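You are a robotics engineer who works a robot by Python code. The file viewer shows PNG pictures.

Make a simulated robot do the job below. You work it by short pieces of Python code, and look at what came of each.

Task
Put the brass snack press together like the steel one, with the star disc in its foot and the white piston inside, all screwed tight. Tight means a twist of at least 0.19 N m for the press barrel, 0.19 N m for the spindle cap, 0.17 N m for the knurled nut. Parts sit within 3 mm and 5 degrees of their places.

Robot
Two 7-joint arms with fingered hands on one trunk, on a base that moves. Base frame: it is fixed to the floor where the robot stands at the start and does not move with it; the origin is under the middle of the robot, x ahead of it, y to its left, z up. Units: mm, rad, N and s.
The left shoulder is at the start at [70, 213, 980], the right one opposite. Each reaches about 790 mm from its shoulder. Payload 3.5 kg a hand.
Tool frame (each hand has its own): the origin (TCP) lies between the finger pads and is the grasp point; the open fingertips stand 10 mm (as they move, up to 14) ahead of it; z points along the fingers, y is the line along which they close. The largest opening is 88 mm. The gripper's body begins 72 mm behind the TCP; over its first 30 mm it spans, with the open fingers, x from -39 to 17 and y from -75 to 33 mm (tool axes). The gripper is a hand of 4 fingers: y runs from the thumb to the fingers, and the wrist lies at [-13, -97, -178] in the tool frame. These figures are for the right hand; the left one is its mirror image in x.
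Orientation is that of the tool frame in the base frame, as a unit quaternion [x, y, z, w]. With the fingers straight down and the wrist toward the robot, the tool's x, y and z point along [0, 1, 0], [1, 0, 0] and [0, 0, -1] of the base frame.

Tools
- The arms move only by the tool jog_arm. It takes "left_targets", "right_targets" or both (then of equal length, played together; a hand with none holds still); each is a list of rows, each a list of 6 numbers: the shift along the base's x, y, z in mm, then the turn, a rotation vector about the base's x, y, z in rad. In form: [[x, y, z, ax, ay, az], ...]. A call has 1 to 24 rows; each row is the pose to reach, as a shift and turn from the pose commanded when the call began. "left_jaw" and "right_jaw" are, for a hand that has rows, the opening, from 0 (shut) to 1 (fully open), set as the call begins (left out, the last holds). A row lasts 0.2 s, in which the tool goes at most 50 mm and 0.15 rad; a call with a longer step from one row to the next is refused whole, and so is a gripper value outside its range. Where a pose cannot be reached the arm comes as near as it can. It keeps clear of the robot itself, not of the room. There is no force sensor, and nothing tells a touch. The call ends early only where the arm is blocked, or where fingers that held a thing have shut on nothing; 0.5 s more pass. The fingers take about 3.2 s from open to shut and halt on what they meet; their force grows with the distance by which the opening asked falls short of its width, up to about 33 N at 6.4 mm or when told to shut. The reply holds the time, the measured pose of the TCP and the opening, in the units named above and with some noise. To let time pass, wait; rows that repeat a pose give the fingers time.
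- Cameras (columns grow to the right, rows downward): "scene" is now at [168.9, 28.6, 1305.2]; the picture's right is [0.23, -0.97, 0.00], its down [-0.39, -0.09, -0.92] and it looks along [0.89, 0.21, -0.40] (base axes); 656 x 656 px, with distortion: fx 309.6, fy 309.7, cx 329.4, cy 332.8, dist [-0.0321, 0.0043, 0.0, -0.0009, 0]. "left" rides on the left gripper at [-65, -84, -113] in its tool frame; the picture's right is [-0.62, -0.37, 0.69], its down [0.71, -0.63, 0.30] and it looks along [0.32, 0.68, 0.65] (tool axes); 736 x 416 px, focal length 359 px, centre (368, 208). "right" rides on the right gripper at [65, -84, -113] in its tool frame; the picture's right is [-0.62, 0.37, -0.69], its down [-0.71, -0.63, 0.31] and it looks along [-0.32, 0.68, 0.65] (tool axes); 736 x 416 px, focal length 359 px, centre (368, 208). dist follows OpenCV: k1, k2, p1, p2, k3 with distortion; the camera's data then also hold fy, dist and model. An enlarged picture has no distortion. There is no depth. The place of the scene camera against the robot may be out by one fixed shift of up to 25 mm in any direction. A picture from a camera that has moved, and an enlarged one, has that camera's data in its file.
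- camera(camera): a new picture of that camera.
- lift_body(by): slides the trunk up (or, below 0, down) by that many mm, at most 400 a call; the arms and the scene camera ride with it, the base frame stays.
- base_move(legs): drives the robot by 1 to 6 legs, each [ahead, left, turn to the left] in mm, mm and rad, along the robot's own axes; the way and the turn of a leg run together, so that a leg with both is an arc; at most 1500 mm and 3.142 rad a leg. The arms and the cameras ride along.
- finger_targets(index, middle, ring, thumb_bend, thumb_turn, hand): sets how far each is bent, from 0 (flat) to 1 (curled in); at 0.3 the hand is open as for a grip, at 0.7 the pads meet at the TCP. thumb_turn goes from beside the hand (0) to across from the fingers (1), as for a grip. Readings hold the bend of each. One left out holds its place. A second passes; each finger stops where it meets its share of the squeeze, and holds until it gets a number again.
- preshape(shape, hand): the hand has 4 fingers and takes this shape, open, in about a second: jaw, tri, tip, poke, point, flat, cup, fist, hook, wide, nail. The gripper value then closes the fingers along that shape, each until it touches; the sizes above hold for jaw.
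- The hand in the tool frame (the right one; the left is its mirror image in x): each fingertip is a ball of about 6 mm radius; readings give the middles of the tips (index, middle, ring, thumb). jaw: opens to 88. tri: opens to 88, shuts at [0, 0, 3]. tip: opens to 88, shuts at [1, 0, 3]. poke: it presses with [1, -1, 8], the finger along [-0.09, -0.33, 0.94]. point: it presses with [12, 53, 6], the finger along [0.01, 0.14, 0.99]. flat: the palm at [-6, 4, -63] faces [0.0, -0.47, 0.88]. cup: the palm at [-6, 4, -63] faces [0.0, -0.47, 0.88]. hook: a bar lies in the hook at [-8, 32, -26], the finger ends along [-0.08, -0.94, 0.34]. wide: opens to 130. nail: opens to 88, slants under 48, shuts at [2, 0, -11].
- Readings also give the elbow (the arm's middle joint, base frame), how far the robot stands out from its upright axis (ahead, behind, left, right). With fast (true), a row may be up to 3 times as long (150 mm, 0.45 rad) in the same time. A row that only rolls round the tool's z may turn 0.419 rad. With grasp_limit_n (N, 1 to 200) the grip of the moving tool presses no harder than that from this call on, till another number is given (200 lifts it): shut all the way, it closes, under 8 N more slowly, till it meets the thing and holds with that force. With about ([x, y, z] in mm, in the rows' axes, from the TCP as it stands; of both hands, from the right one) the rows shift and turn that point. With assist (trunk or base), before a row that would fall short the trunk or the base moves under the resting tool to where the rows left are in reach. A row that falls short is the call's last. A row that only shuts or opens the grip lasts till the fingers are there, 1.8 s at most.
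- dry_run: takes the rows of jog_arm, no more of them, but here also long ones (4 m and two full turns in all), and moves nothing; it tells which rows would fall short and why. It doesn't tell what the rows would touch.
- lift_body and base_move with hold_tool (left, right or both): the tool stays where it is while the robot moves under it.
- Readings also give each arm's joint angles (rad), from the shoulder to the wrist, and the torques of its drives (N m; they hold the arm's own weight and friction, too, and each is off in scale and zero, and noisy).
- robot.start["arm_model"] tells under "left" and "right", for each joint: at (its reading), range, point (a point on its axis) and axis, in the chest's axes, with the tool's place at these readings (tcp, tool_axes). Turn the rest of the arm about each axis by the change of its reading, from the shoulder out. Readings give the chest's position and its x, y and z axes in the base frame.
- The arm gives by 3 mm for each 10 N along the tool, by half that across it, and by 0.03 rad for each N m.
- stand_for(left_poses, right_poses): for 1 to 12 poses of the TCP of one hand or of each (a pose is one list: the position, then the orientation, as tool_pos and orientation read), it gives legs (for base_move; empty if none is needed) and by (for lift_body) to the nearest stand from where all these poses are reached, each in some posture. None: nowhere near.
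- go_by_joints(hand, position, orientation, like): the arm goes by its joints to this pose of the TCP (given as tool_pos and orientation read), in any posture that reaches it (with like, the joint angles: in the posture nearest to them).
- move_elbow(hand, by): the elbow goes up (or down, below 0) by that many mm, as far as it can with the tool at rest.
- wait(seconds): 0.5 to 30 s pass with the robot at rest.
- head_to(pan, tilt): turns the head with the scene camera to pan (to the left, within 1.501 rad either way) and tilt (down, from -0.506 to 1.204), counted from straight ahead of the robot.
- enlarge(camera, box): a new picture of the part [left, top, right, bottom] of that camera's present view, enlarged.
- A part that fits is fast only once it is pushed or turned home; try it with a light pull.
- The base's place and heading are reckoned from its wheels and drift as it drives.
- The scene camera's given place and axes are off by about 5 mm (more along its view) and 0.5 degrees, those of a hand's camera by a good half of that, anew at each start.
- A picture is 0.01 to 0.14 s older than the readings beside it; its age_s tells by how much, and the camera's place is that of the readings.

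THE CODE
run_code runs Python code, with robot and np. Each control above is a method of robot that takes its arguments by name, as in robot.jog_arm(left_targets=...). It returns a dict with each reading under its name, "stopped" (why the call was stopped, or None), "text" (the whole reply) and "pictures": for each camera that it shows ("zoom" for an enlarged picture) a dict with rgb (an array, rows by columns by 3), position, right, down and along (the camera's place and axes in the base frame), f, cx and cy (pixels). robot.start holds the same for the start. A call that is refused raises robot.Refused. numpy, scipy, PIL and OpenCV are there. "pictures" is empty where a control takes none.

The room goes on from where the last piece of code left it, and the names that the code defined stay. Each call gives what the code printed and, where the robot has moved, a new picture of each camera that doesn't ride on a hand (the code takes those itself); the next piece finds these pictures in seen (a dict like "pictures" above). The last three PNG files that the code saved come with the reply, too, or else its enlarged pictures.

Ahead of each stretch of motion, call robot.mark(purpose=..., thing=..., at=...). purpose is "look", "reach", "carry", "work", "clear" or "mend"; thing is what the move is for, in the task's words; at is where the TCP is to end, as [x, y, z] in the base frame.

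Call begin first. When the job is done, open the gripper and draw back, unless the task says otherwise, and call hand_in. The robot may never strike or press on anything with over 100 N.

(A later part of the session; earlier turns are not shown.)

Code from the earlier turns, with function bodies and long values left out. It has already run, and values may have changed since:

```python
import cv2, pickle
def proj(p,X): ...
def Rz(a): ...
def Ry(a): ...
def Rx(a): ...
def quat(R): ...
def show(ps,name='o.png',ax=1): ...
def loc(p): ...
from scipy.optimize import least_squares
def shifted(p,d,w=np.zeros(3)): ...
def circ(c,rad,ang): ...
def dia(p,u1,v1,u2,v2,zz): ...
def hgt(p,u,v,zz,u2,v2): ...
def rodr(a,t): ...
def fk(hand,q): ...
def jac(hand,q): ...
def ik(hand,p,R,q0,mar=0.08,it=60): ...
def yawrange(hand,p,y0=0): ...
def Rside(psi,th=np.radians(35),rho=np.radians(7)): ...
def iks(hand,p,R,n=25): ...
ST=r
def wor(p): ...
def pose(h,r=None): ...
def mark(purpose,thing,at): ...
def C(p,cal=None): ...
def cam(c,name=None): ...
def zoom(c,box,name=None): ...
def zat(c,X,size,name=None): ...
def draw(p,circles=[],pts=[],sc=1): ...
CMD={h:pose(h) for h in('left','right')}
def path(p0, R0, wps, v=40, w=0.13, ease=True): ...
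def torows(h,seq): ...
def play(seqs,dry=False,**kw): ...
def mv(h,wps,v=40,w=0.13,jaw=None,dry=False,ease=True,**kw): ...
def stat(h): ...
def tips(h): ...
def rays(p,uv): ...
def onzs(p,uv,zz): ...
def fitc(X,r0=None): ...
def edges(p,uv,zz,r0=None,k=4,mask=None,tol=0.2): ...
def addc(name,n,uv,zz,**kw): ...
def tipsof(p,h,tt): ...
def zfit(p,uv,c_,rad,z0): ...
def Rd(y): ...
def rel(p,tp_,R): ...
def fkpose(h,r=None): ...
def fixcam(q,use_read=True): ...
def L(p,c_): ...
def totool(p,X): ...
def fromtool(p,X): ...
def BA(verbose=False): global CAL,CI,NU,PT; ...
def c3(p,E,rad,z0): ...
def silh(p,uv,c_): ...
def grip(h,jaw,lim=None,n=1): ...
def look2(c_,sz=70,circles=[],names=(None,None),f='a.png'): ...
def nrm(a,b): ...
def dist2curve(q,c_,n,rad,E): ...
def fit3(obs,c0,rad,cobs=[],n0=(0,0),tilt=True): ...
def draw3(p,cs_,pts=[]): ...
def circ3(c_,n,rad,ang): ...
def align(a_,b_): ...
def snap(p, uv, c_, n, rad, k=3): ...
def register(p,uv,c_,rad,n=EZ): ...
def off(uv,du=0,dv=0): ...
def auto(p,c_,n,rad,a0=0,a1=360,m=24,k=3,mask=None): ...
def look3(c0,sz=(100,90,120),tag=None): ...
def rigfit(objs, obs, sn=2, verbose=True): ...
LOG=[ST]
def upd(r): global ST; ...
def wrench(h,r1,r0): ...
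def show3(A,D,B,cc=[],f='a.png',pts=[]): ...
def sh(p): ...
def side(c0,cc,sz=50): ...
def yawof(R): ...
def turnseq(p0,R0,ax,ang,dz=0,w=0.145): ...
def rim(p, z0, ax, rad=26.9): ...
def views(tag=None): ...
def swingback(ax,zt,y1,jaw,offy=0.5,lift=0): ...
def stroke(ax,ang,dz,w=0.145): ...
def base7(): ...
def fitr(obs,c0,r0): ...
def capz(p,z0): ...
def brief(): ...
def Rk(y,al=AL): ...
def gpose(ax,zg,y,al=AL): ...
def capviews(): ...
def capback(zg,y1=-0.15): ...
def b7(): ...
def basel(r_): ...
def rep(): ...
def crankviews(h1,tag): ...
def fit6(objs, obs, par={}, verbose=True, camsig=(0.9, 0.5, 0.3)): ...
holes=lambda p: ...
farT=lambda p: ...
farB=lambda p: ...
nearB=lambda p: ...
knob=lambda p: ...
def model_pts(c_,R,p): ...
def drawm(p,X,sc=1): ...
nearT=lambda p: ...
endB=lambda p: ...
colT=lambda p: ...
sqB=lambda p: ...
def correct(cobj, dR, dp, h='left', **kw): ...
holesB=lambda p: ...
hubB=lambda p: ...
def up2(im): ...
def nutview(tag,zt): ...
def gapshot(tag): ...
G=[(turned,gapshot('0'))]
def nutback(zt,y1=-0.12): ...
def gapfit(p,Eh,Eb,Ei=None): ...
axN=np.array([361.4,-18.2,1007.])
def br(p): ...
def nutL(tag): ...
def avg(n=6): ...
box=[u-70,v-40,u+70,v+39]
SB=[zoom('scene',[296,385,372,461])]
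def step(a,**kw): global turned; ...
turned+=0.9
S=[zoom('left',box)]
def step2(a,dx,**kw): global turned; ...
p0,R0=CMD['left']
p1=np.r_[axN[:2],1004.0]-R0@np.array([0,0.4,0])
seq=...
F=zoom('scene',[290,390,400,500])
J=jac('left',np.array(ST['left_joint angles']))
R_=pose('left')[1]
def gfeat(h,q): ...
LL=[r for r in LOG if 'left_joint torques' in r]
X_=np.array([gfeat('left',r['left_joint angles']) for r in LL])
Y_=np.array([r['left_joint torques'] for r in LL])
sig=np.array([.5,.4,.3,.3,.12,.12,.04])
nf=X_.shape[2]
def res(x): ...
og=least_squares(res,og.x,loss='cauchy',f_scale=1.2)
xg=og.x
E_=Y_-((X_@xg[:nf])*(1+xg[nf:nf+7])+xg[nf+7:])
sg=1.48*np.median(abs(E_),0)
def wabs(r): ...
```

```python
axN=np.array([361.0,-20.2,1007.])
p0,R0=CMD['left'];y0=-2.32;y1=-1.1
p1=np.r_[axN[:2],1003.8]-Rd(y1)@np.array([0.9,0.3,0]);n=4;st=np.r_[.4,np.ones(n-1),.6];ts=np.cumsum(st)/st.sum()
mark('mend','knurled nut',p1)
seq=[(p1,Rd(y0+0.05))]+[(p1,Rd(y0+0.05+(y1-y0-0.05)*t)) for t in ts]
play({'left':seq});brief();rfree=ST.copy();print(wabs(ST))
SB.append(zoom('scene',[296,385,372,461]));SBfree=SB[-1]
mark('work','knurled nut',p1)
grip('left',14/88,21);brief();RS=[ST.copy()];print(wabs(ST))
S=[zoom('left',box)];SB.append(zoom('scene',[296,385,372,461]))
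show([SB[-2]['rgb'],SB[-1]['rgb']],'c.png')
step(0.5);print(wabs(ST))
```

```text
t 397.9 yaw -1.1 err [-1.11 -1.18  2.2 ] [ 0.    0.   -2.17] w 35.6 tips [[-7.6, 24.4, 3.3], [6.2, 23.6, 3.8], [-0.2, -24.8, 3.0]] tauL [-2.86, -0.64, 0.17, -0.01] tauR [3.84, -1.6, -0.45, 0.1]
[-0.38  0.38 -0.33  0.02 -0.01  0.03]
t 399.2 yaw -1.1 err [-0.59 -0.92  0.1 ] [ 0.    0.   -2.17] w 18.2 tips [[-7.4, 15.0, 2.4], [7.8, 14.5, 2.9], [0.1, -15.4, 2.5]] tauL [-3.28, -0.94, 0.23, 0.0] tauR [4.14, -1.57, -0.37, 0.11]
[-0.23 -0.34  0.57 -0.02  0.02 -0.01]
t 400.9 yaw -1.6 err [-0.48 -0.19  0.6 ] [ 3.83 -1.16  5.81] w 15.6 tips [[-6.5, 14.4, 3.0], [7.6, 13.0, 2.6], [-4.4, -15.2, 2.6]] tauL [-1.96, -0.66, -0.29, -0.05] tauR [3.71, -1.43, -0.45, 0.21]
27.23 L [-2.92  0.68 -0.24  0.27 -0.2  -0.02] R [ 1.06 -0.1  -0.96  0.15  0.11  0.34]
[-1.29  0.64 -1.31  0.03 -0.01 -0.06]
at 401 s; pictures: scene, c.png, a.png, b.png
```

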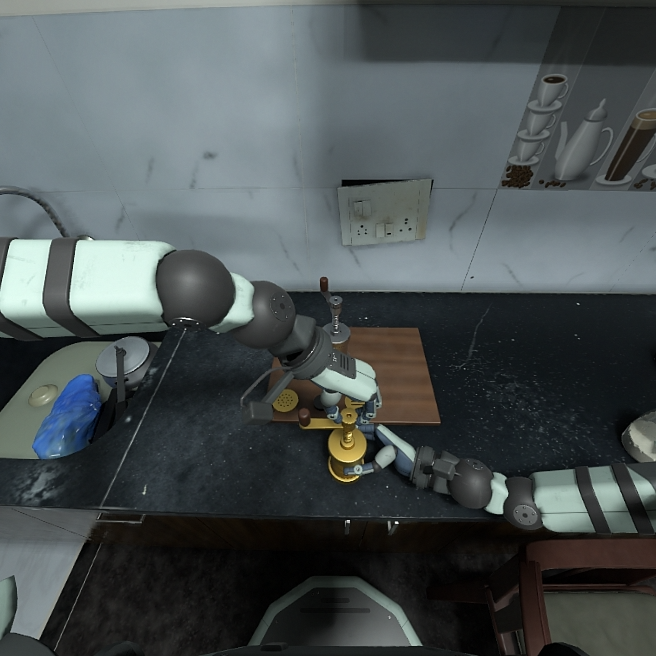

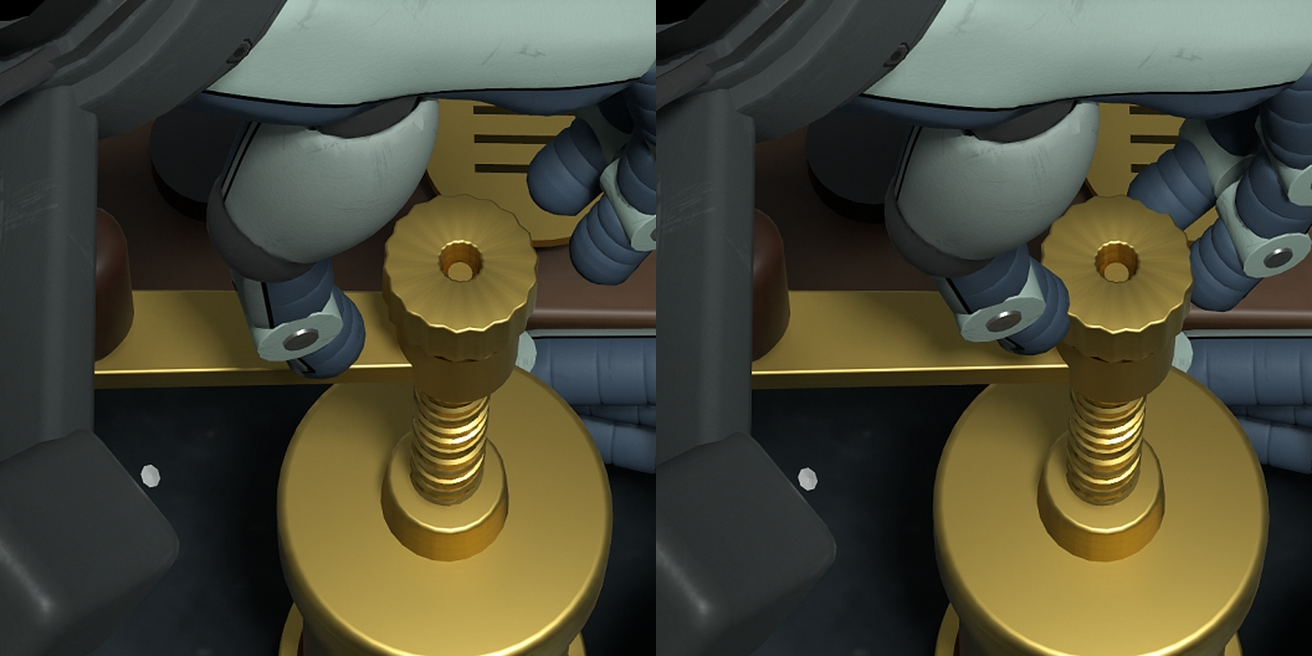

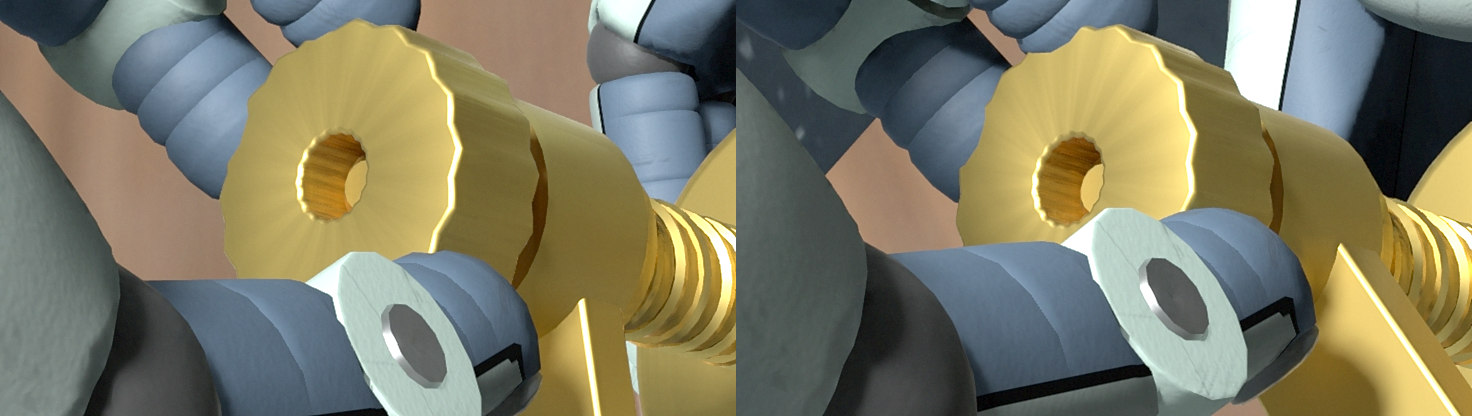

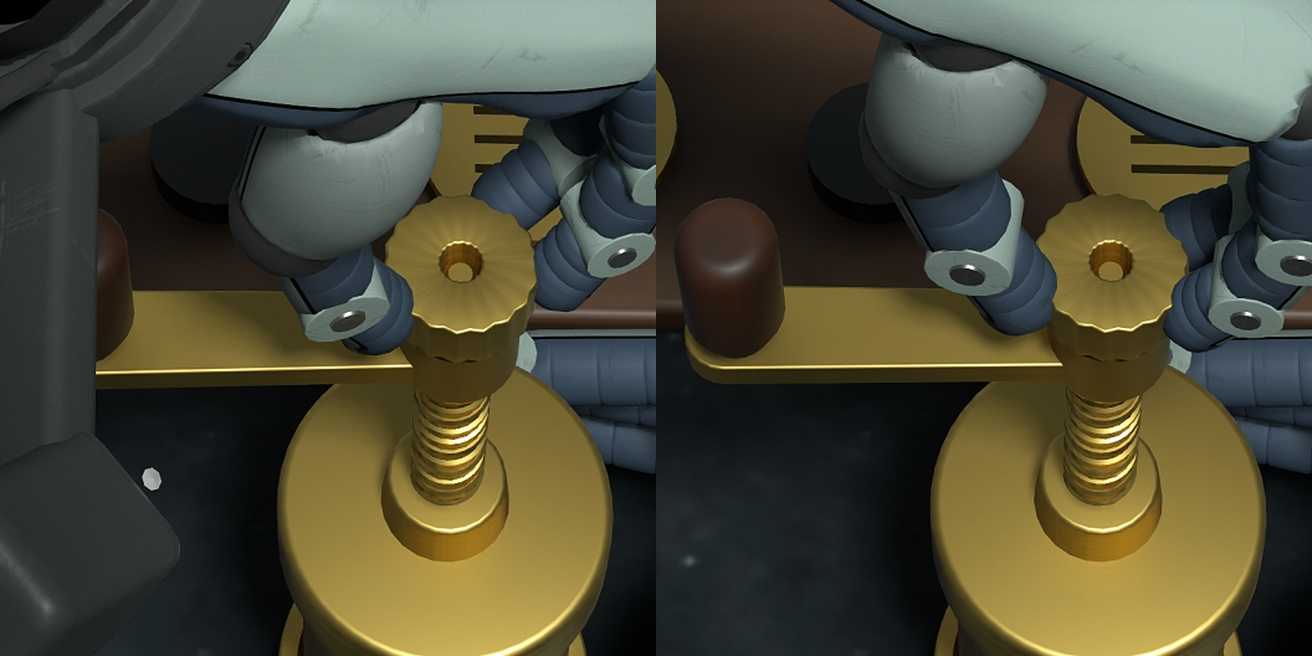

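```python
for r in LOG:
    if 'left_joint torques' in r and (120<r['time']<142 or 238<r['time']<253 or r['time']>387):
        L_=np.array(r['left_fingertips']);R_=np.array(r['right_fingertips'])
        print(round(r['time'],1),np.round(wabs(r)[[0,1,2,5]],2),'L',L_[[0,1,3]].tolist(),r['left_bend'],'R',R_[[0,1,3]].tolist())
```

```text
121.7 [-0.2   0.49 -1.17  0.08] L [[-7.3, 29.2, 3.0], [6.9, 30.2, 2.6], [0.3, -31.1, 3.6]] [0.49, 0.48, 1.0, 0.49, 1.0] R [[6.6, 54.8, -0.3], [-10.6, 32.1, 3.9], [3.8, -37.7, 3.2]]
123.3 [ 0.65 -1.1  -3.9  -0.01] L [[-7.6, 28.9, 4.0], [6.9, 30.2, 2.6], [0.3, -31.1, 3.6]] [0.49, 0.48, 1.0, 0.48, 1.0] R [[6.6, 54.8, -0.3], [-10.6, 32.1, 3.9], [3.8, -37.7, 3.2]]
125.0 [ 0.72 -2.17 -4.26 -0.06] L [[-6.7, 29.4, 3.6], [6.9, 30.2, 2.6], [-0.7, -31.7, 3.5]] [0.49, 0.48, 1.0, 0.48, 0.99] R [[6.6, 54.8, -0.3], [-10.6, 32.1, 3.9], [3.8, -37.7, 3.2]]
126.8 [-0.12 -0.38 -3.09 -0.29] L [[-7.1, 29.3, 3.0], [8.5, 28.7, 2.8], [-3.3, -31.8, 2.9]] [0.49, 0.49, 1.0, 0.49, 0.98] R [[6.6, 54.8, -0.3], [-9.8, 31.1, 4.9], [5.0, -38.3, 3.2]]
128.2 [ 1.48  0.23 -6.19 -0.34] L [[-7.7, 28.7, 4.8], [7.6, 28.8, 3.0], [-0.6, -31.1, 3.2]] [0.49, 0.49, 1.0, 0.49, 1.0] R [[6.6, 54.8, -0.3], [-10.6, 32.7, 4.4], [5.9, -39.0, 3.3]]
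128.9 [ 1.1   0.54 -1.72 -0.08] L [[-7.1, 32.0, 3.4], [7.9, 30.6, 2.7], [-1.6, -32.8, 3.1]] [0.47, 0.48, 1.0, 0.47, 0.99] R [[6.6, 54.8, -0.3], [-9.3, 31.9, 4.0], [5.9, -39.0, 3.3]]
130.6 [-0.28 -0.4   0.02 -0.02] L [[-7.7, 35.9, 2.2], [7.2, 36.2, 2.7], [-0.4, -36.7, 3.6]] [0.42, 0.42, 0.95, 0.41, 0.99] R [[6.6, 54.8, -0.3], [-9.3, 31.9, 4.0], [5.9, -39.0, 3.3]]
131.9 [-0.54 -1.09 -0.11 -0.03] L [[-7.7, 35.9, 2.2], [7.2, 36.2, 2.7], [-0.7, -37.2, 2.3]] [0.42, 0.42, 0.95, 0.45, 0.99] R [[6.6, 54.8, -0.3], [-10.7, 35.4, 5.9], [6.9, -32.9, 4.2]]
133.4 [-1.59 -2.05 -1.25  0.01] L [[-8.6, 23.7, 3.7], [6.7, 27.0, 3.3], [0.4, -33.4, 3.4]] [0.53, 0.51, 0.99, 0.51, 1.0] R [[6.6, 54.8, -0.3], [-10.7, 35.4, 5.9], [8.5, -33.0, 4.2]]
134.7 [  6.77  -2.13 -13.05   0.1 ] L [[-8.3, 25.0, 3.4], [6.7, 27.0, 3.3], [-1.6, -33.6, 3.6]] [0.53, 0.51, 1.0, 0.54, 0.99] R [[6.6, 54.8, -0.3], [-11.9, 36.3, 6.8], [8.0, -31.6, 4.1]]
135.8 [ 3.24 -0.73 -9.65 -0.22] L [[-7.2, 24.2, 2.5], [7.9, 27.4, 2.9], [-4.2, -33.3, 2.2]] [0.52, 0.51, 1.0, 0.54, 0.98] R [[6.6, 54.8, -0.3], [-11.9, 36.3, 6.8], [8.4, -30.4, 4.1]]
136.9 [ 0.66 -1.02 -9.57 -0.48] L [[-8.0, 24.9, 3.1], [7.9, 25.8, 3.0], [-2.8, -34.6, 3.4]] [0.53, 0.52, 1.0, 0.5, 0.98] R [[6.6, 54.8, -0.3], [-11.2, 37.2, 6.0], [8.4, -30.4, 4.1]]
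137.8 [  0.45  -2.97 -10.74  -0.59] L [[-7.8, 24.1, 2.3], [7.9, 25.8, 3.0], [-2.7, -34.3, 1.8]] [0.53, 0.52, 1.0, 0.49, 0.98] R [[6.6, 54.8, -0.3], [-12.3, 37.3, 4.2], [9.6, -30.6, 3.9]]
139.1 [0.04 0.52 0.78 0.02] L [[-7.2, 38.8, 2.7], [7.5, 37.2, 3.7], [0.4, -42.1, 1.7]] [0.4, 0.41, 0.97, 0.39, 0.98] R [[6.6, 54.8, -0.3], [-11.4, 36.6, 6.6], [8.2, -31.6, 3.1]]
140.2 [-0.18  0.2  -0.29 -0.07] L [[-7.6, 38.0, 3.3], [7.5, 38.3, 3.4], [0.5, -39.1, 2.1]] [0.41, 0.41, 0.95, 0.41, 0.99] R [[6.6, 54.8, -0.3], [-10.7, 53.1, 3.9], [-0.7, -43.8, 1.2]]
141.2 [-0.67 -0.18  1.16  0.06] L [[-7.6, 38.0, 3.3], [7.5, 38.3, 3.4], [0.5, -39.1, 2.1]] [0.41, 0.41, 0.95, 0.41, 0.99] R [[6.6, 54.8, -0.3], [-9.5, 52.6, 4.2], [-8.7, -37.0, 3.0]]
238.2 [-0.98  0.76  1.91  0.11] L [[-6.9, 39.0, 2.6], [7.9, 40.7, 3.1], [-0.2, -41.3, 2.1]] [0.39, 0.39, 0.95, 0.39, 0.98] R [[3.4, 29.6, 3.2], [-8.7, 31.5, 3.3], [0.0, -30.9, 1.7]]
239.5 [ 0.54 -0.32 -0.52  0.18] L [[-7.2, 34.0, 2.4], [8.0, 34.5, 3.7], [-0.9, -35.1, 2.9]] [0.44, 0.44, 0.98, 0.45, 0.99] R [[3.4, 29.6, 3.2], [-8.7, 31.5, 3.3], [0.0, -30.9, 1.7]]
242.1 [ 1.11 -0.99  0.68  0.1 ] L [[-8.0, 32.7, 3.2], [8.2, 34.4, 2.7], [-0.2, -36.0, 3.0]] [0.45, 0.45, 1.0, 0.44, 0.99] R [[3.4, 29.6, 3.2], [-8.7, 31.5, 3.3], [0.0, -30.9, 1.7]]
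244.0 [-1.29 -0.77  2.35 -0.17] L [[-6.3, 34.1, 3.2], [8.2, 34.4, 2.7], [-3.6, -34.6, 3.1]] [0.45, 0.45, 1.0, 0.44, 0.98] R [[4.6, 28.4, 3.1], [-9.1, 29.4, 2.9], [0.0, -30.9, 1.7]]
244.7 [-1.31 -1.58  1.55 -0.23] L [[-7.7, 33.1, 3.2], [8.7, 32.8, 3.6], [-1.6, -34.4, 3.1]] [0.45, 0.45, 1.0, 0.49, 0.99] R [[4.6, 28.3, 3.1], [-9.1, 29.4, 2.9], [-0.6, -30.8, 2.5]]
245.6 [ 0.28 -0.37  0.02 -0.24] L [[-7.7, 33.1, 3.2], [8.7, 32.8, 3.6], [0.1, -36.1, 2.8]] [0.45, 0.45, 1.0, 0.46, 0.99] R [[4.3, 29.1, 3.0], [-9.1, 29.4, 2.9], [-0.6, -30.8, 2.5]]
246.6 [-0.46 -0.48 -1.51 -0.35] L [[-6.8, 32.8, 2.5], [8.7, 32.8, 3.6], [-1.3, -35.2, 3.6]] [0.45, 0.45, 1.0, 0.48, 0.99] R [[4.7, 29.7, 3.0], [-9.7, 30.9, 3.5], [-0.6, -30.8, 2.5]]
247.5 [-0.52  0.22 -0.57 -0.38] L [[-6.8, 32.8, 2.5], [8.7, 32.8, 3.6], [0.3, -35.2, 2.7]] [0.45, 0.45, 1.0, 0.48, 0.99] R [[5.0, 28.8, 2.6], [-9.2, 31.3, 4.0], [-0.6, -30.8, 2.5]]
248.9 [ 0.87 -0.1  -3.54 -0.46] L [[-8.3, 32.8, 2.4], [7.0, 33.9, 3.7], [-1.8, -34.5, 3.5]] [0.45, 0.45, 1.0, 0.48, 0.98] R [[5.0, 28.8, 2.6], [-9.2, 31.3, 4.0], [0.0, -30.0, 3.3]]
251.6 [-0.61  0.16  0.66  0.1 ] L [[-8.3, 41.2, 3.2], [7.3, 41.4, 3.1], [-0.2, -41.6, 2.2]] [0.38, 0.38, 0.95, 0.39, 0.98] R [[4.9, 28.2, 3.3], [-9.8, 29.8, 4.4], [0.0, -30.5, 2.2]]
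252.8 [-0.95  0.29  0.37  0.08] L [[-8.3, 41.2, 3.2], [7.3, 41.4, 3.1], [-0.2, -41.6, 2.2]] [0.38, 0.38, 0.95, 0.39, 0.98] R [[5.1, 28.5, 4.5], [-9.8, 29.8, 4.4], [0.0, -30.5, 2.2]]
388.0 [-0.92  0.64  1.43  0.06] L [[-7.1, 22.1, 3.9], [7.0, 21.8, 2.9], [0.4, -23.4, 2.0]] [0.55, 0.55, 0.95, 0.55, 1.0] R [[3.7, 28.1, 3.0], [-8.4, 30.0, 4.2], [0.3, -30.6, 3.2]]
389.3 [-0.39 -0.28  0.24  0.05] L [[-8.3, 12.9, 3.5], [4.7, 13.1, 3.0], [-2.0, -15.0, 1.8]] [0.63, 0.63, 0.98, 0.61, 1.0] R [[3.7, 28.1, 3.0], [-8.4, 30.0, 4.2], [0.3, -30.6, 3.2]]
390.4 [-3.2   1.35  1.79 -0.15] L [[-6.8, 14.0, 3.7], [7.5, 11.1, 2.7], [-1.2, -14.7, 1.9]] [0.62, 0.65, 1.0, 0.61, 1.0] R [[3.7, 28.1, 3.0], [-8.4, 30.0, 4.2], [0.3, -30.6, 3.2]]
391.7 [-3.62  1.94  0.5  -0.16] L [[-8.3, 15.0, 3.6], [6.8, 10.9, 3.7], [-2.1, -14.1, 2.7]] [0.61, 0.66, 1.0, 0.62, 1.0] R [[3.5, 27.3, 3.1], [-9.1, 28.8, 3.4], [0.3, -30.6, 3.2]]
393.0 [-5.21  2.17  0.84 -0.18] L [[-6.5, 15.8, 3.9], [6.6, 10.3, 2.0], [-2.4, -15.9, 1.0]] [0.61, 0.67, 1.0, 0.62, 1.0] R [[3.5, 27.3, 3.1], [-9.9, 29.0, 2.9], [-0.6, -31.1, 3.1]]
394.3 [-0.25  4.31 -0.93 -0.06] L [[-6.6, 4.9, 2.1], [7.3, 6.4, 1.4], [3.1, -1.2, -1.1]] [0.71, 0.7, 1.0, 0.67, 1.0] R [[4.8, 27.5, 3.4], [-9.9, 29.0, 2.9], [1.6, -29.4, 3.0]]
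396.2 [-0.01  0.31  0.01 -0.01] L [[-7.6, 24.4, 3.3], [6.2, 23.6, 3.8], [-0.2, -24.8, 3.0]] [0.54, 0.53, 0.95, 0.54, 1.0] R [[4.6, 27.2, 3.2], [-8.7, 29.4, 2.1], [-1.7, -29.4, 2.4]]
397.9 [-0.38  0.38 -0.33  0.03] L [[-7.6, 24.4, 3.3], [6.2, 23.6, 3.8], [-0.2, -24.8, 3.0]] [0.54, 0.53, 0.95, 0.54, 1.0] R [[4.6, 27.2, 3.2], [-8.7, 29.4, 2.1], [-0.8, -29.7, 2.0]]
399.2 [-0.23 -0.34  0.57 -0.01] L [[-7.4, 15.0, 2.4], [7.8, 14.5, 2.9], [0.1, -15.4, 2.5]] [0.62, 0.64, 0.98, 0.62, 1.0] R [[4.6, 27.2, 3.2], [-8.7, 29.4, 2.1], [-0.8, -29.7, 2.0]]
400.9 [-1.29  0.64 -1.31 -0.06] L [[-6.5, 14.4, 3.0], [7.6, 13.0, 2.6], [-4.4, -15.2, 2.6]] [0.63, 0.64, 1.0, 0.62, 0.99] R [[3.8, 27.2, 3.6], [-8.7, 29.4, 2.1], [0.3, -31.2, 2.7]]
at 401 s; pictures: none, as the robot has not moved
```

```python
def step3(a,w=0.035,dx=0,**kw):
    global turned
    seq=turnseq(*CMD['left'],axN,-a,0,w=w);n=len(seq)
    seq=[(p_+R_[:,0]*dx*(i+1)/n,R_) for i,(p_,R_) in enumerate(seq)]
    mark('work','knurled nut',seq[-1][0])
    play({'left':seq},**kw);brief();turned+=a;RS.append(ST.copy())
    print(round(turned,2),'wrench',wabs(ST))
    S.append(zoom('left',box));SB.append(zoom('scene',[296,385,372,461]));G.append((turned,gapshot('x')))
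    show([br(S[-2]),br(S[-1])],'a.png');show([SB[-2]['rgb'],SB[-1]['rgb']],'b.png');show([br(G[-2][1]),br(G[-1][1])],'c.png')
step3(0.15)
```

```text
t 402.6 yaw -1.75 err [-0.8  -0.16  0.5 ] [-4.88  4.03  7.75] w 15.6 tips [[-7.8, 11.4, 1.9], [7.8, 15.1, 4.2], [-0.6, -14.6, 1.7]] tauL [-2.51, -0.74, 0.13, -0.26] tauR [4.14, -0.7, -0.79, 0.16]
27.38 wrench [ 1.26  0.44 -1.53 -0.02 -0.02 -0.23]
at 403 s; pictures: scene, a.png, b.png, c.png
```

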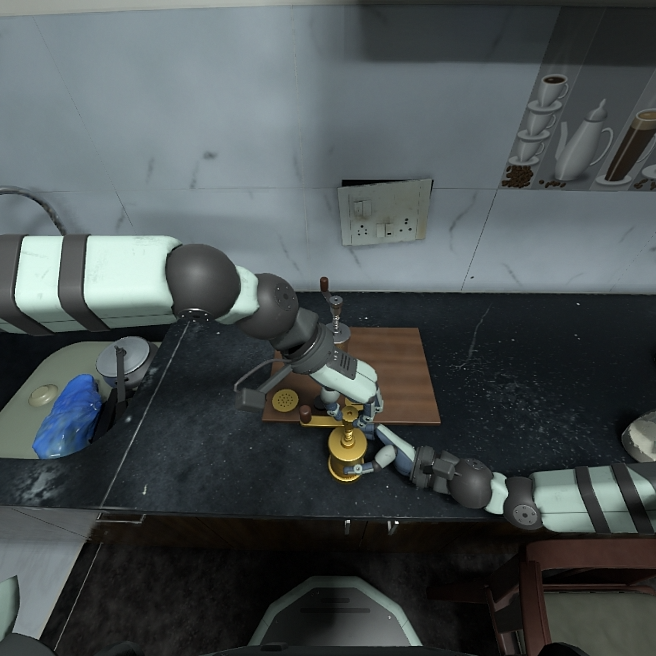

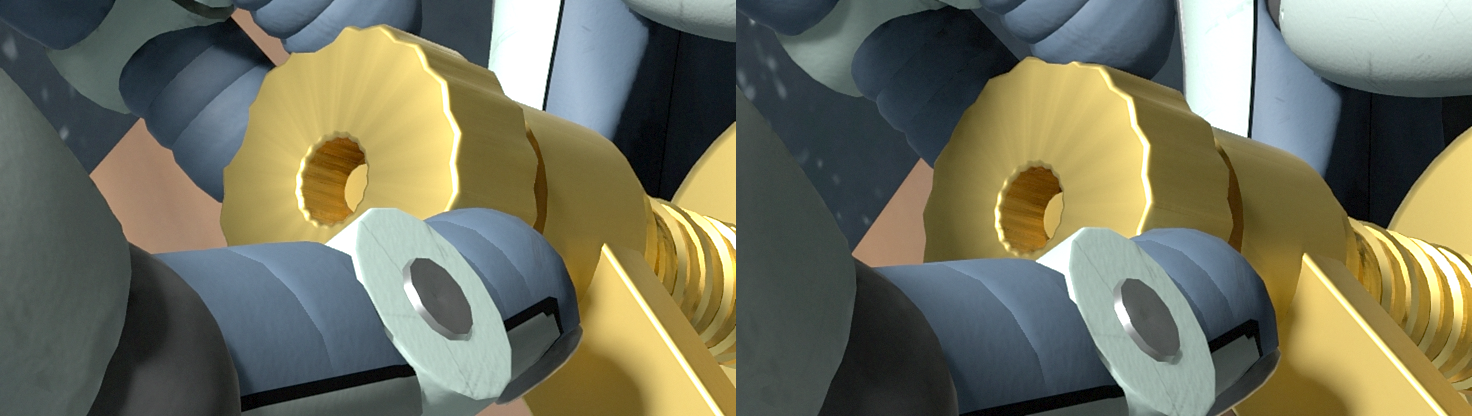

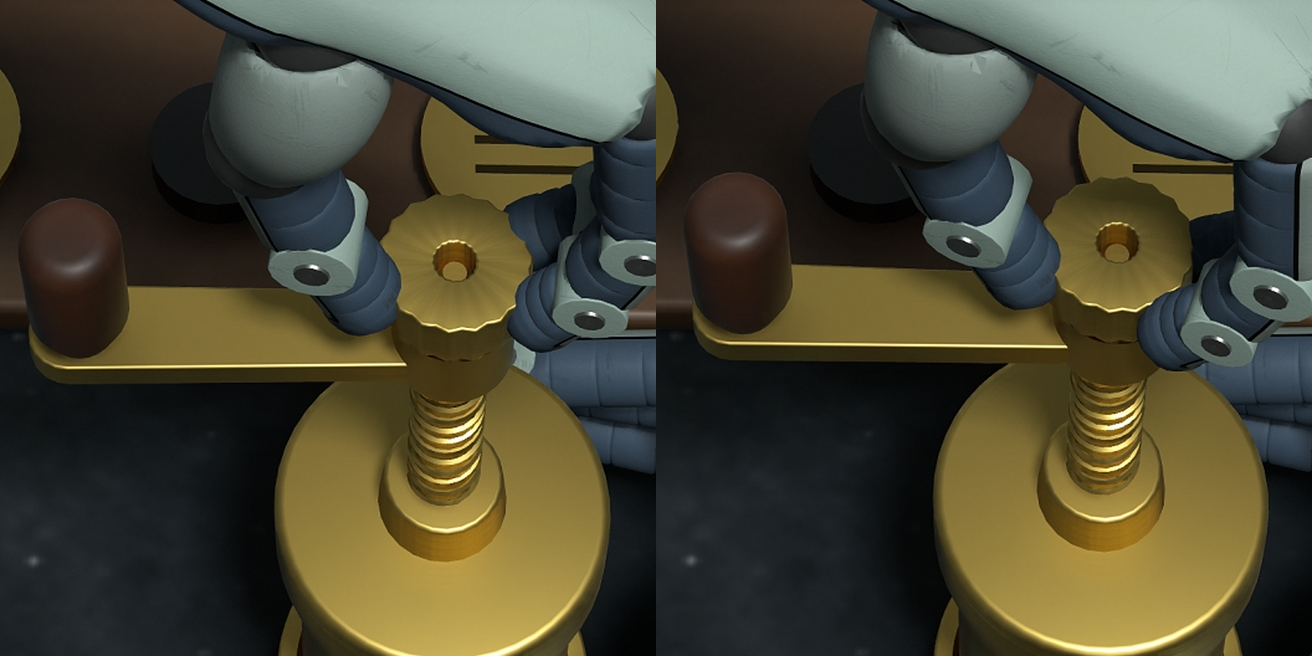

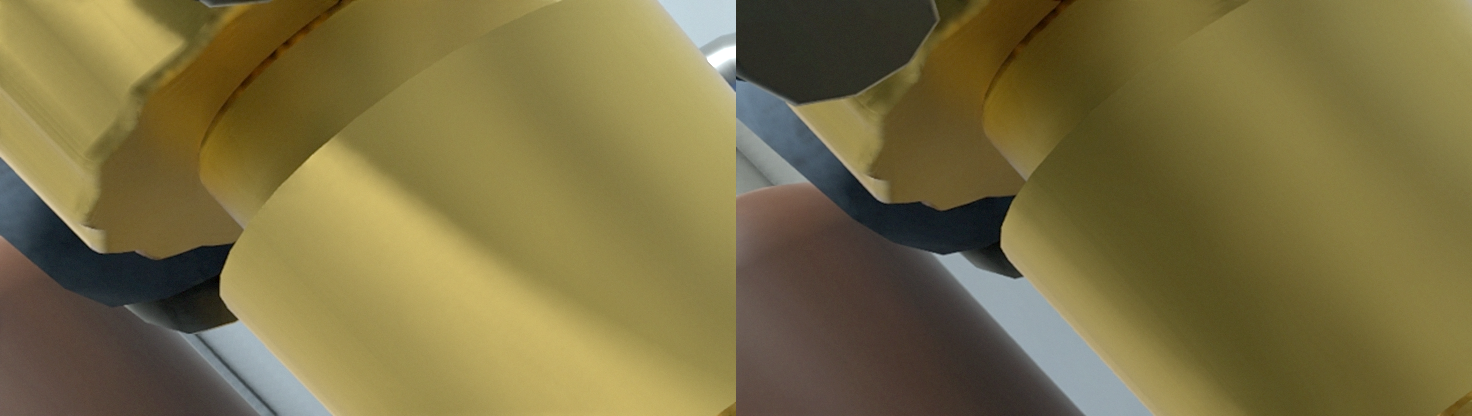

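```python
rb=ST.copy()
p0,R0=CMD['left'];y0=-1.75;y1=-1.4
p1=np.r_[axN[:2],1003.8]-Rd(y1)@np.array([0.3,0.3,0])
mark('work','knurled nut',p1)
seq=[((p0+p1)/2,Rd(y0)),(p1,Rd(y0)),(p1,Rd(y0+0.02)),(p1,Rd(y0+0.18)),(p1,Rd(y1))]
play({'left':seq},left_jaw=31/88);brief();print('free',wabs(ST))
SB.append(zoom('scene',[296,385,372,461]));G.append((turned,gapshot('x')));S.append(zoom('left',box))
show([SBfree['rgb'],SB[-1]['rgb']],'a.png');show([br(S[0]),br(S[-1])],'b.png');SBfree2=SB[-1]
```

```text
t 405.0 yaw -1.4 err [-0.73  0.18  0.3 ] [-1.58  2.35  1.39] w 31.9 tips [[-6.9, 22.5, 2.8], [8.4, 21.6, 3.7], [0.1, -21.6, 1.9]] tauL [-2.76, -0.78, -0.02, -0.02] tauR [3.63, -1.31, -0.23, 0.2]
free [-0.47  0.41 -0.15  0.03 -0.01 -0.  ]
at 405 s; pictures: scene, a.png, b.png
```

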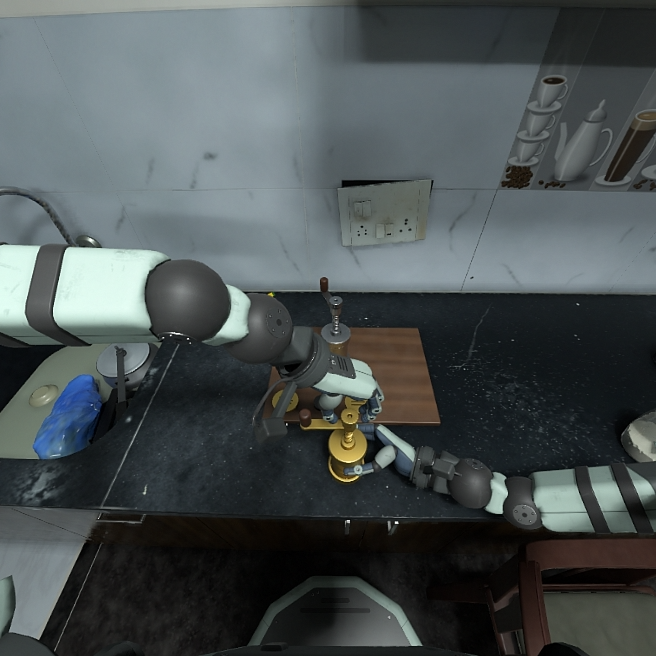

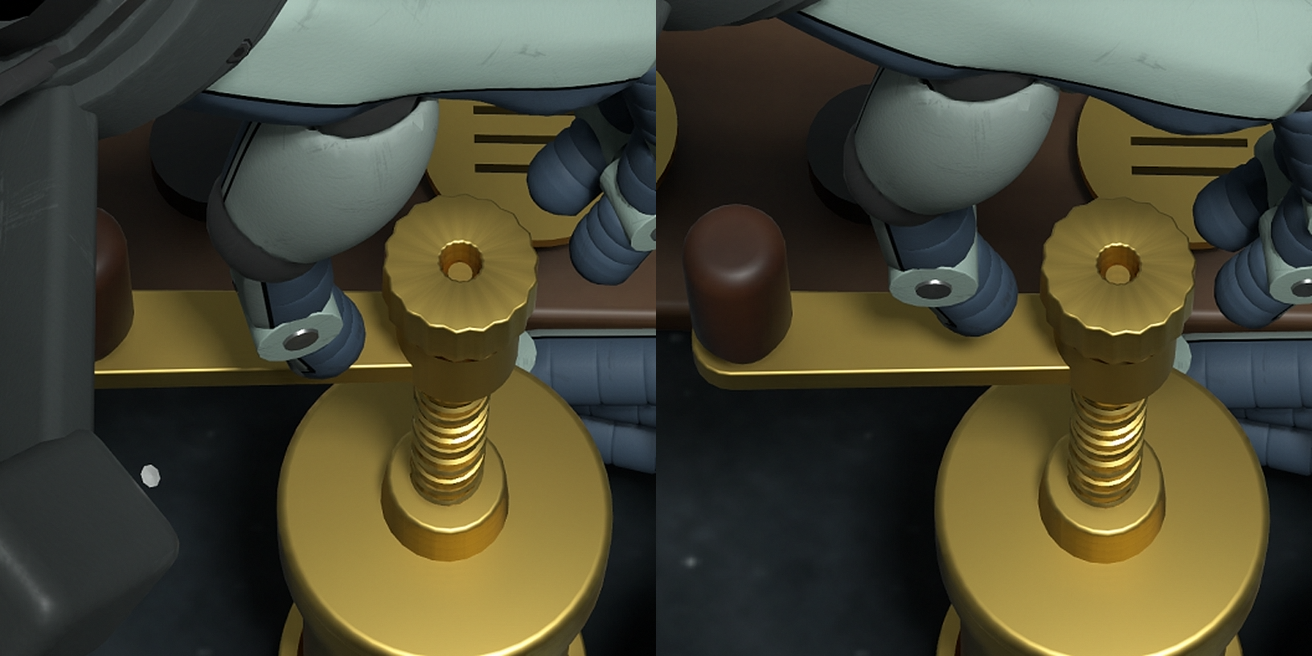

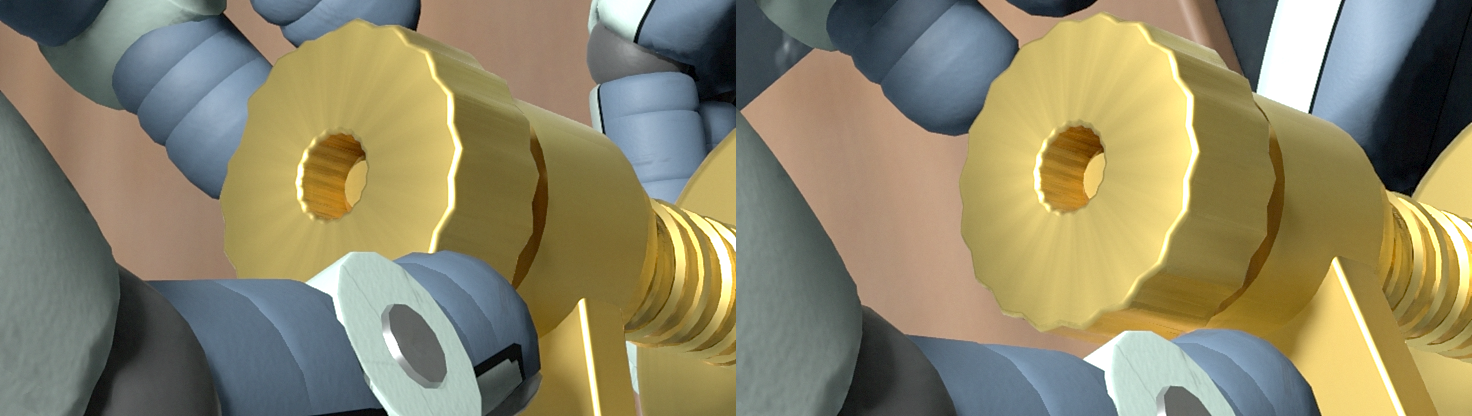

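```python
def polar(p,uvc,z=1004.3,frz=False):
    q=C(sh(p) if frz else p);c=onzs(q,np.array([uvc],float),z)[0]
    th=np.linspace(0,2*np.pi,1440,endpoint=False);rr=np.linspace(13.5,7.5,120)
    X=np.stack([c[0]+rr[:,None]*np.cos(th),c[1]+rr[:,None]*np.sin(th),np.full((120,1440),z)],-1).reshape(-1,3)
    uv=proj(q,X).reshape(120,1440,2).astype(np.float32)
    return cv2.remap(br(p),uv[...,0],uv[...,1],cv2.INTER_CUBIC)
ims=[polar(S[0],(332,174)),polar(S[1],(332,178)),polar(S[2],(294,208)),polar(S[3],(334,168)),polar(SBfree,(460.5,260),frz=True),polar(SBfree2,(462.5,263),frz=True)]
from PIL import Image
Image.fromarray(np.concatenate(ims,0)).save('a.png')
show([br(G[-4][1]),br(G[-1][1])],'b.png')
```

```text
at 405 s; pictures: a.png, b.png
```

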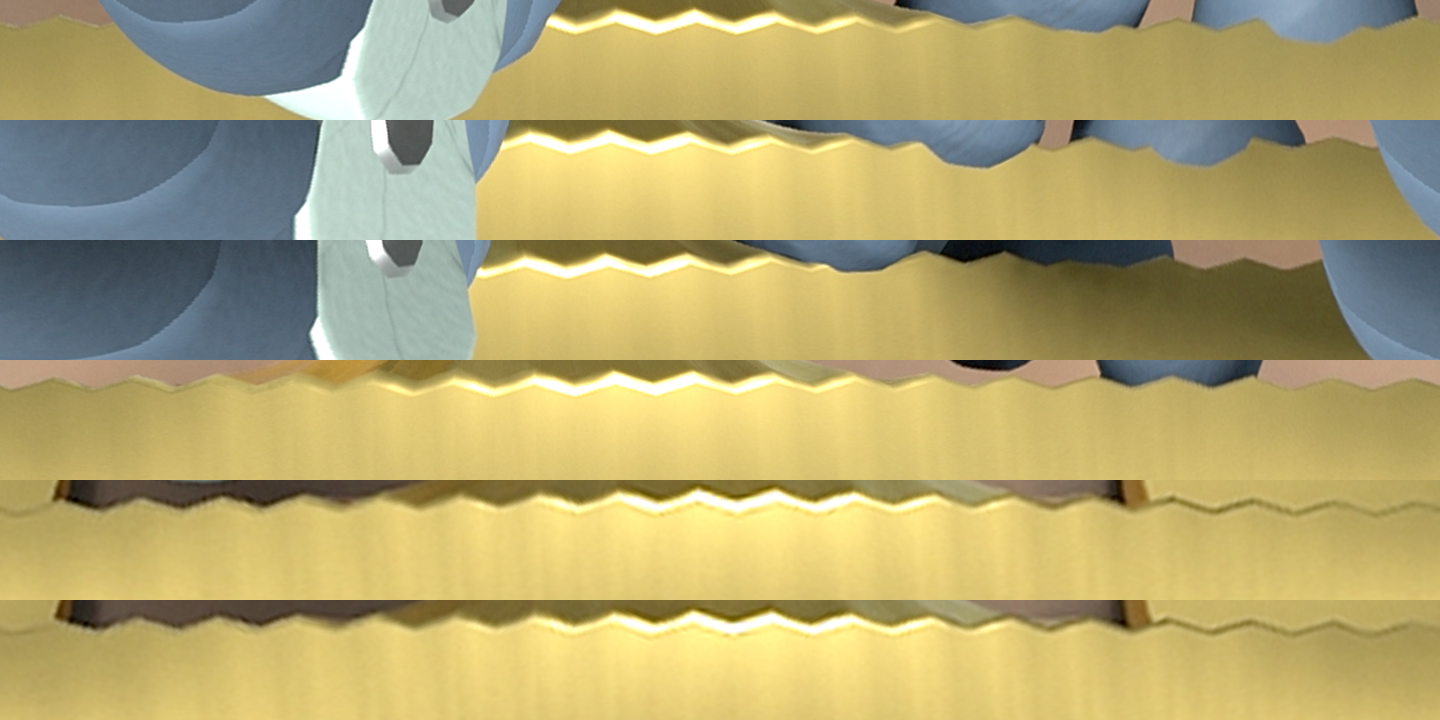

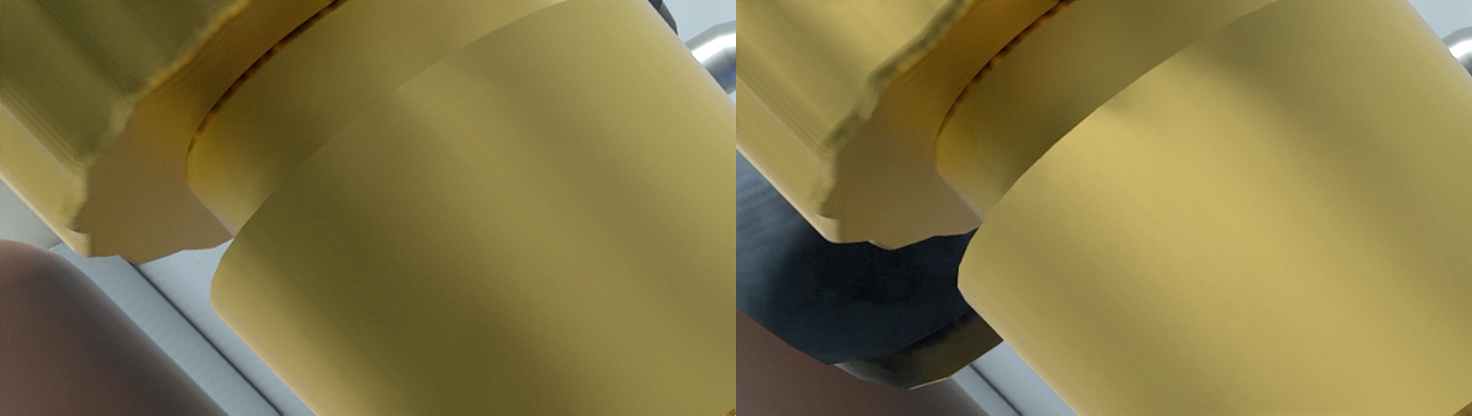

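```python
from scipy.ndimage import gaussian_filter1d as gf
def streak(p,uvc,frz,z=1004.3):
    q=C(sh(p) if frz else p);c=onzs(q,np.array([uvc],float),z)[0]
    th=np.linspace(0,2*np.pi,1440,endpoint=False);rr=np.linspace(10.3,6.0,60)
    X=np.stack([c[0]+rr[:,None]*np.cos(th),c[1]+rr[:,None]*np.sin(th),np.full((60,1440),z)],-1).reshape(-1,3)
    uv=proj(q,X).reshape(60,1440,2).astype(np.float32)
    s=np.log(cv2.remap(p['rgb'][...,:2].mean(2).astype(np.float32),uv[...,0],uv[...,1],cv2.INTER_LINEAR).mean(0))
    return np.clip(gf(s,2,mode='wrap')-gf(s,16,mode='wrap'),-0.03,0.03)
def xc(a,b):
    c=np.real(np.fft.ifft(np.fft.fft(a)*np.conj(np.fft.fft(b))))/np.linalg.norm(a)/np.linalg.norm(b);k=c.argmax()
    c2=np.roll(c,-k)[20:-20].max()
    return round(((k+720)%1440-720)*2*np.pi/1440,3),round(c[k],2),round(c2,2)
ref=streak(SBfree2,(462.5,263),True)
n=len(SB);print(n)
lab={n-1:('free now',(462.5,263)),n-2:('27.38',(461,242)),n-3:('27.23',(455,260)),n-4:('grip',(461,261)),n-5:('free',(460.5,260)),n-6:('after pop',(460,263)),n-7:('pop',(369,244)),n-8:('26.43',(430,287)),n-9:('26.16',(442,274)),n-10:('25.86',(447,270)),n-11:('grip30',(450,264)),n-12:('25.56 free',(448,261))}
rows=[]
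for i in sorted(lab):
    s=streak(SB[i],lab[i][1],True);print(lab[i][0],xc(s,ref));rows.append(np.tile(128+s*4000,(40,1)))
Image.fromarray(np.concatenate(rows,0).astype(np.uint8)).save('a.png')
```

```text
28
25.56 free (np.float64(2.963), np.float32(0.87), np.float32(0.83))
grip30 (np.float64(-0.009), np.float32(0.93), np.float32(0.87))
25.86 (np.float64(-0.017), np.float32(0.8), np.float32(0.79))
26.16 (np.float64(0.201), np.float32(0.79), np.float32(0.76))
26.43 (np.float64(0.039), np.float32(0.92), np.float32(0.88))
pop (np.float64(0.048), np.float32(0.76), np.float32(0.76))
after pop (np.float64(0.358), np.float32(0.34), np.float32(0.33))
free (np.float64(0.017), np.float32(0.96), np.float32(0.92))
grip (np.float64(0.017), np.float32(0.92), np.float32(0.87))
27.23 (np.float64(-0.009), np.float32(0.92), np.float32(0.88))
27.38 (np.float64(-0.039), np.float32(0.74), np.float32(0.71))
free now (np.float64(0.0), np.float32(1.0), np.float32(0.92))
at 405 s; pictures: a.png
```

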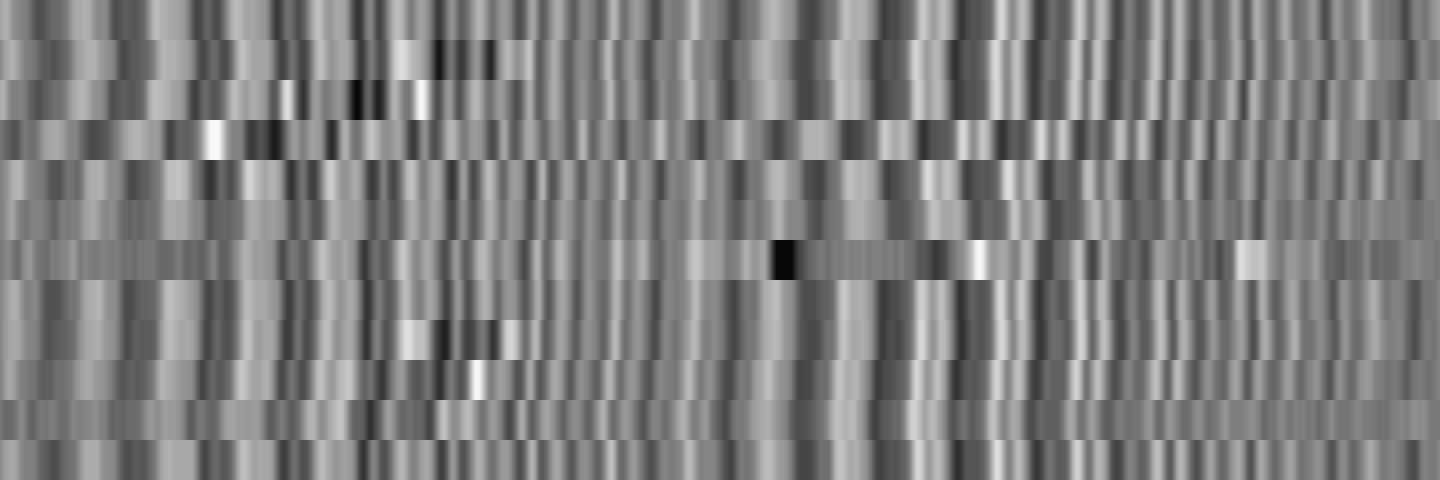

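```python
p0,R0=CMD['left'];p0=p0-R0[:,0]*0.5
seq=[(p0,R0),(p0+[0,0,-0.1],R0),(p0+[0,0,-0.2],R0),(p0+[0,0,-0.3],R0),(p0+[0,0,-0.4],R0)]
seq+=turnseq(seq[-1][0],R0,axN,-0.36,0,w=0.06)
mark('work','knurled nut',seq[-1][0])
play({'left':seq},left_jaw=11/88,grasp_limit_n=31);brief();print(wabs(ST));RS.append(ST.copy())
S.append(zoom('left',box));SB.append(zoom('scene',[296,385,372,461]))
show([br(S[-2]),br(S[-1])],'a.png');show([SB[-2]['rgb'],SB[-1]['rgb']],'b.png')
```

```text
t 408.5 yaw -1.76 err [-0.19  0.23  0.8 ] [-2.59 -1.13  7.55] w 15.1 tips [[-8.4, 14.6, 3.2], [8.1, 13.1, 2.7], [-5.0, -13.3, 2.2]] tauL [-0.25, -0.77, -0.84, -0.11] tauR [3.49, -1.52, -0.15, 0.16]
[-3.73  1.85 -0.1   0.01 -0.04 -0.22]
at 409 s; pictures: scene, a.png, b.png
```

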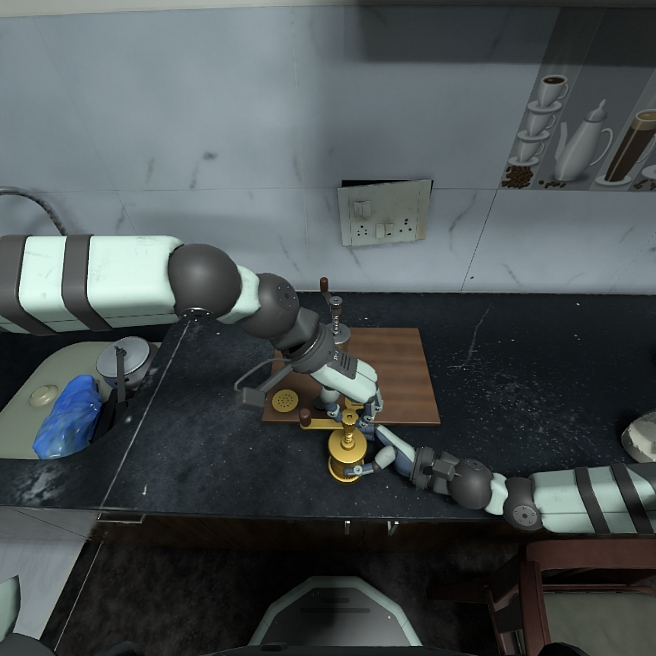

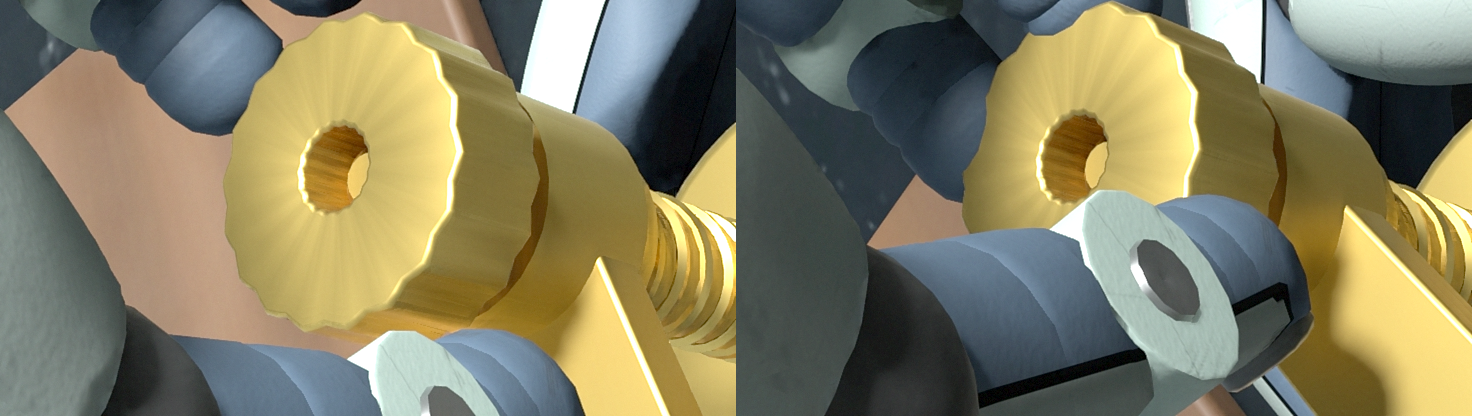

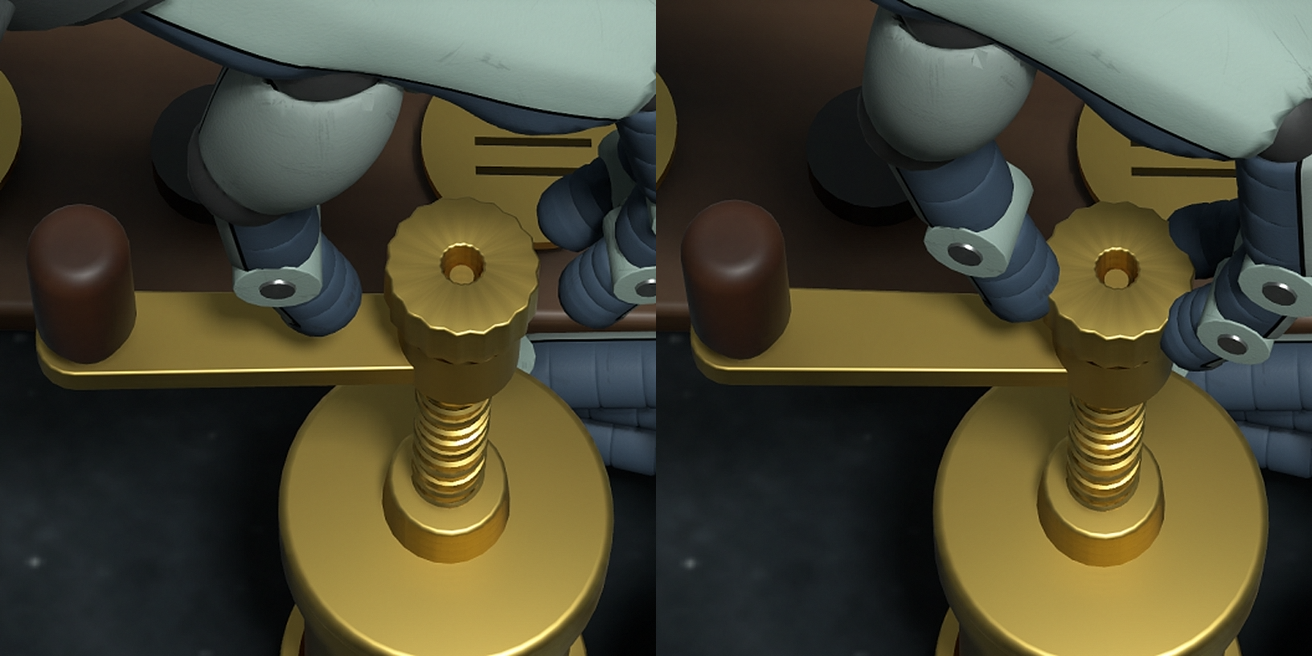

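```python
print(xc(streak(SB[-1],(461,267),True),ref))
step3(0.06,w=0.03)
```

```text
(np.float64(-0.061), np.float32(0.88), np.float32(0.86))
t 409.4 yaw -1.82 err [-0.77  0.06  0.8 ] [-5.25 -2.11 10.65] w 16.1 tips [[-8.0, 13.6, 2.7], [8.3, 13.0, 3.0], [-4.1, -14.2, 2.1]] tauL [-0.94, -0.68, -0.87, -0.15] tauR [3.28, -1.49, -0.18, 0.19]
27.44 wrench [-2.85  1.07 -2.15 -0.    0.02 -0.27]
at 409 s; pictures: scene, a.png, b.png, c.png
```

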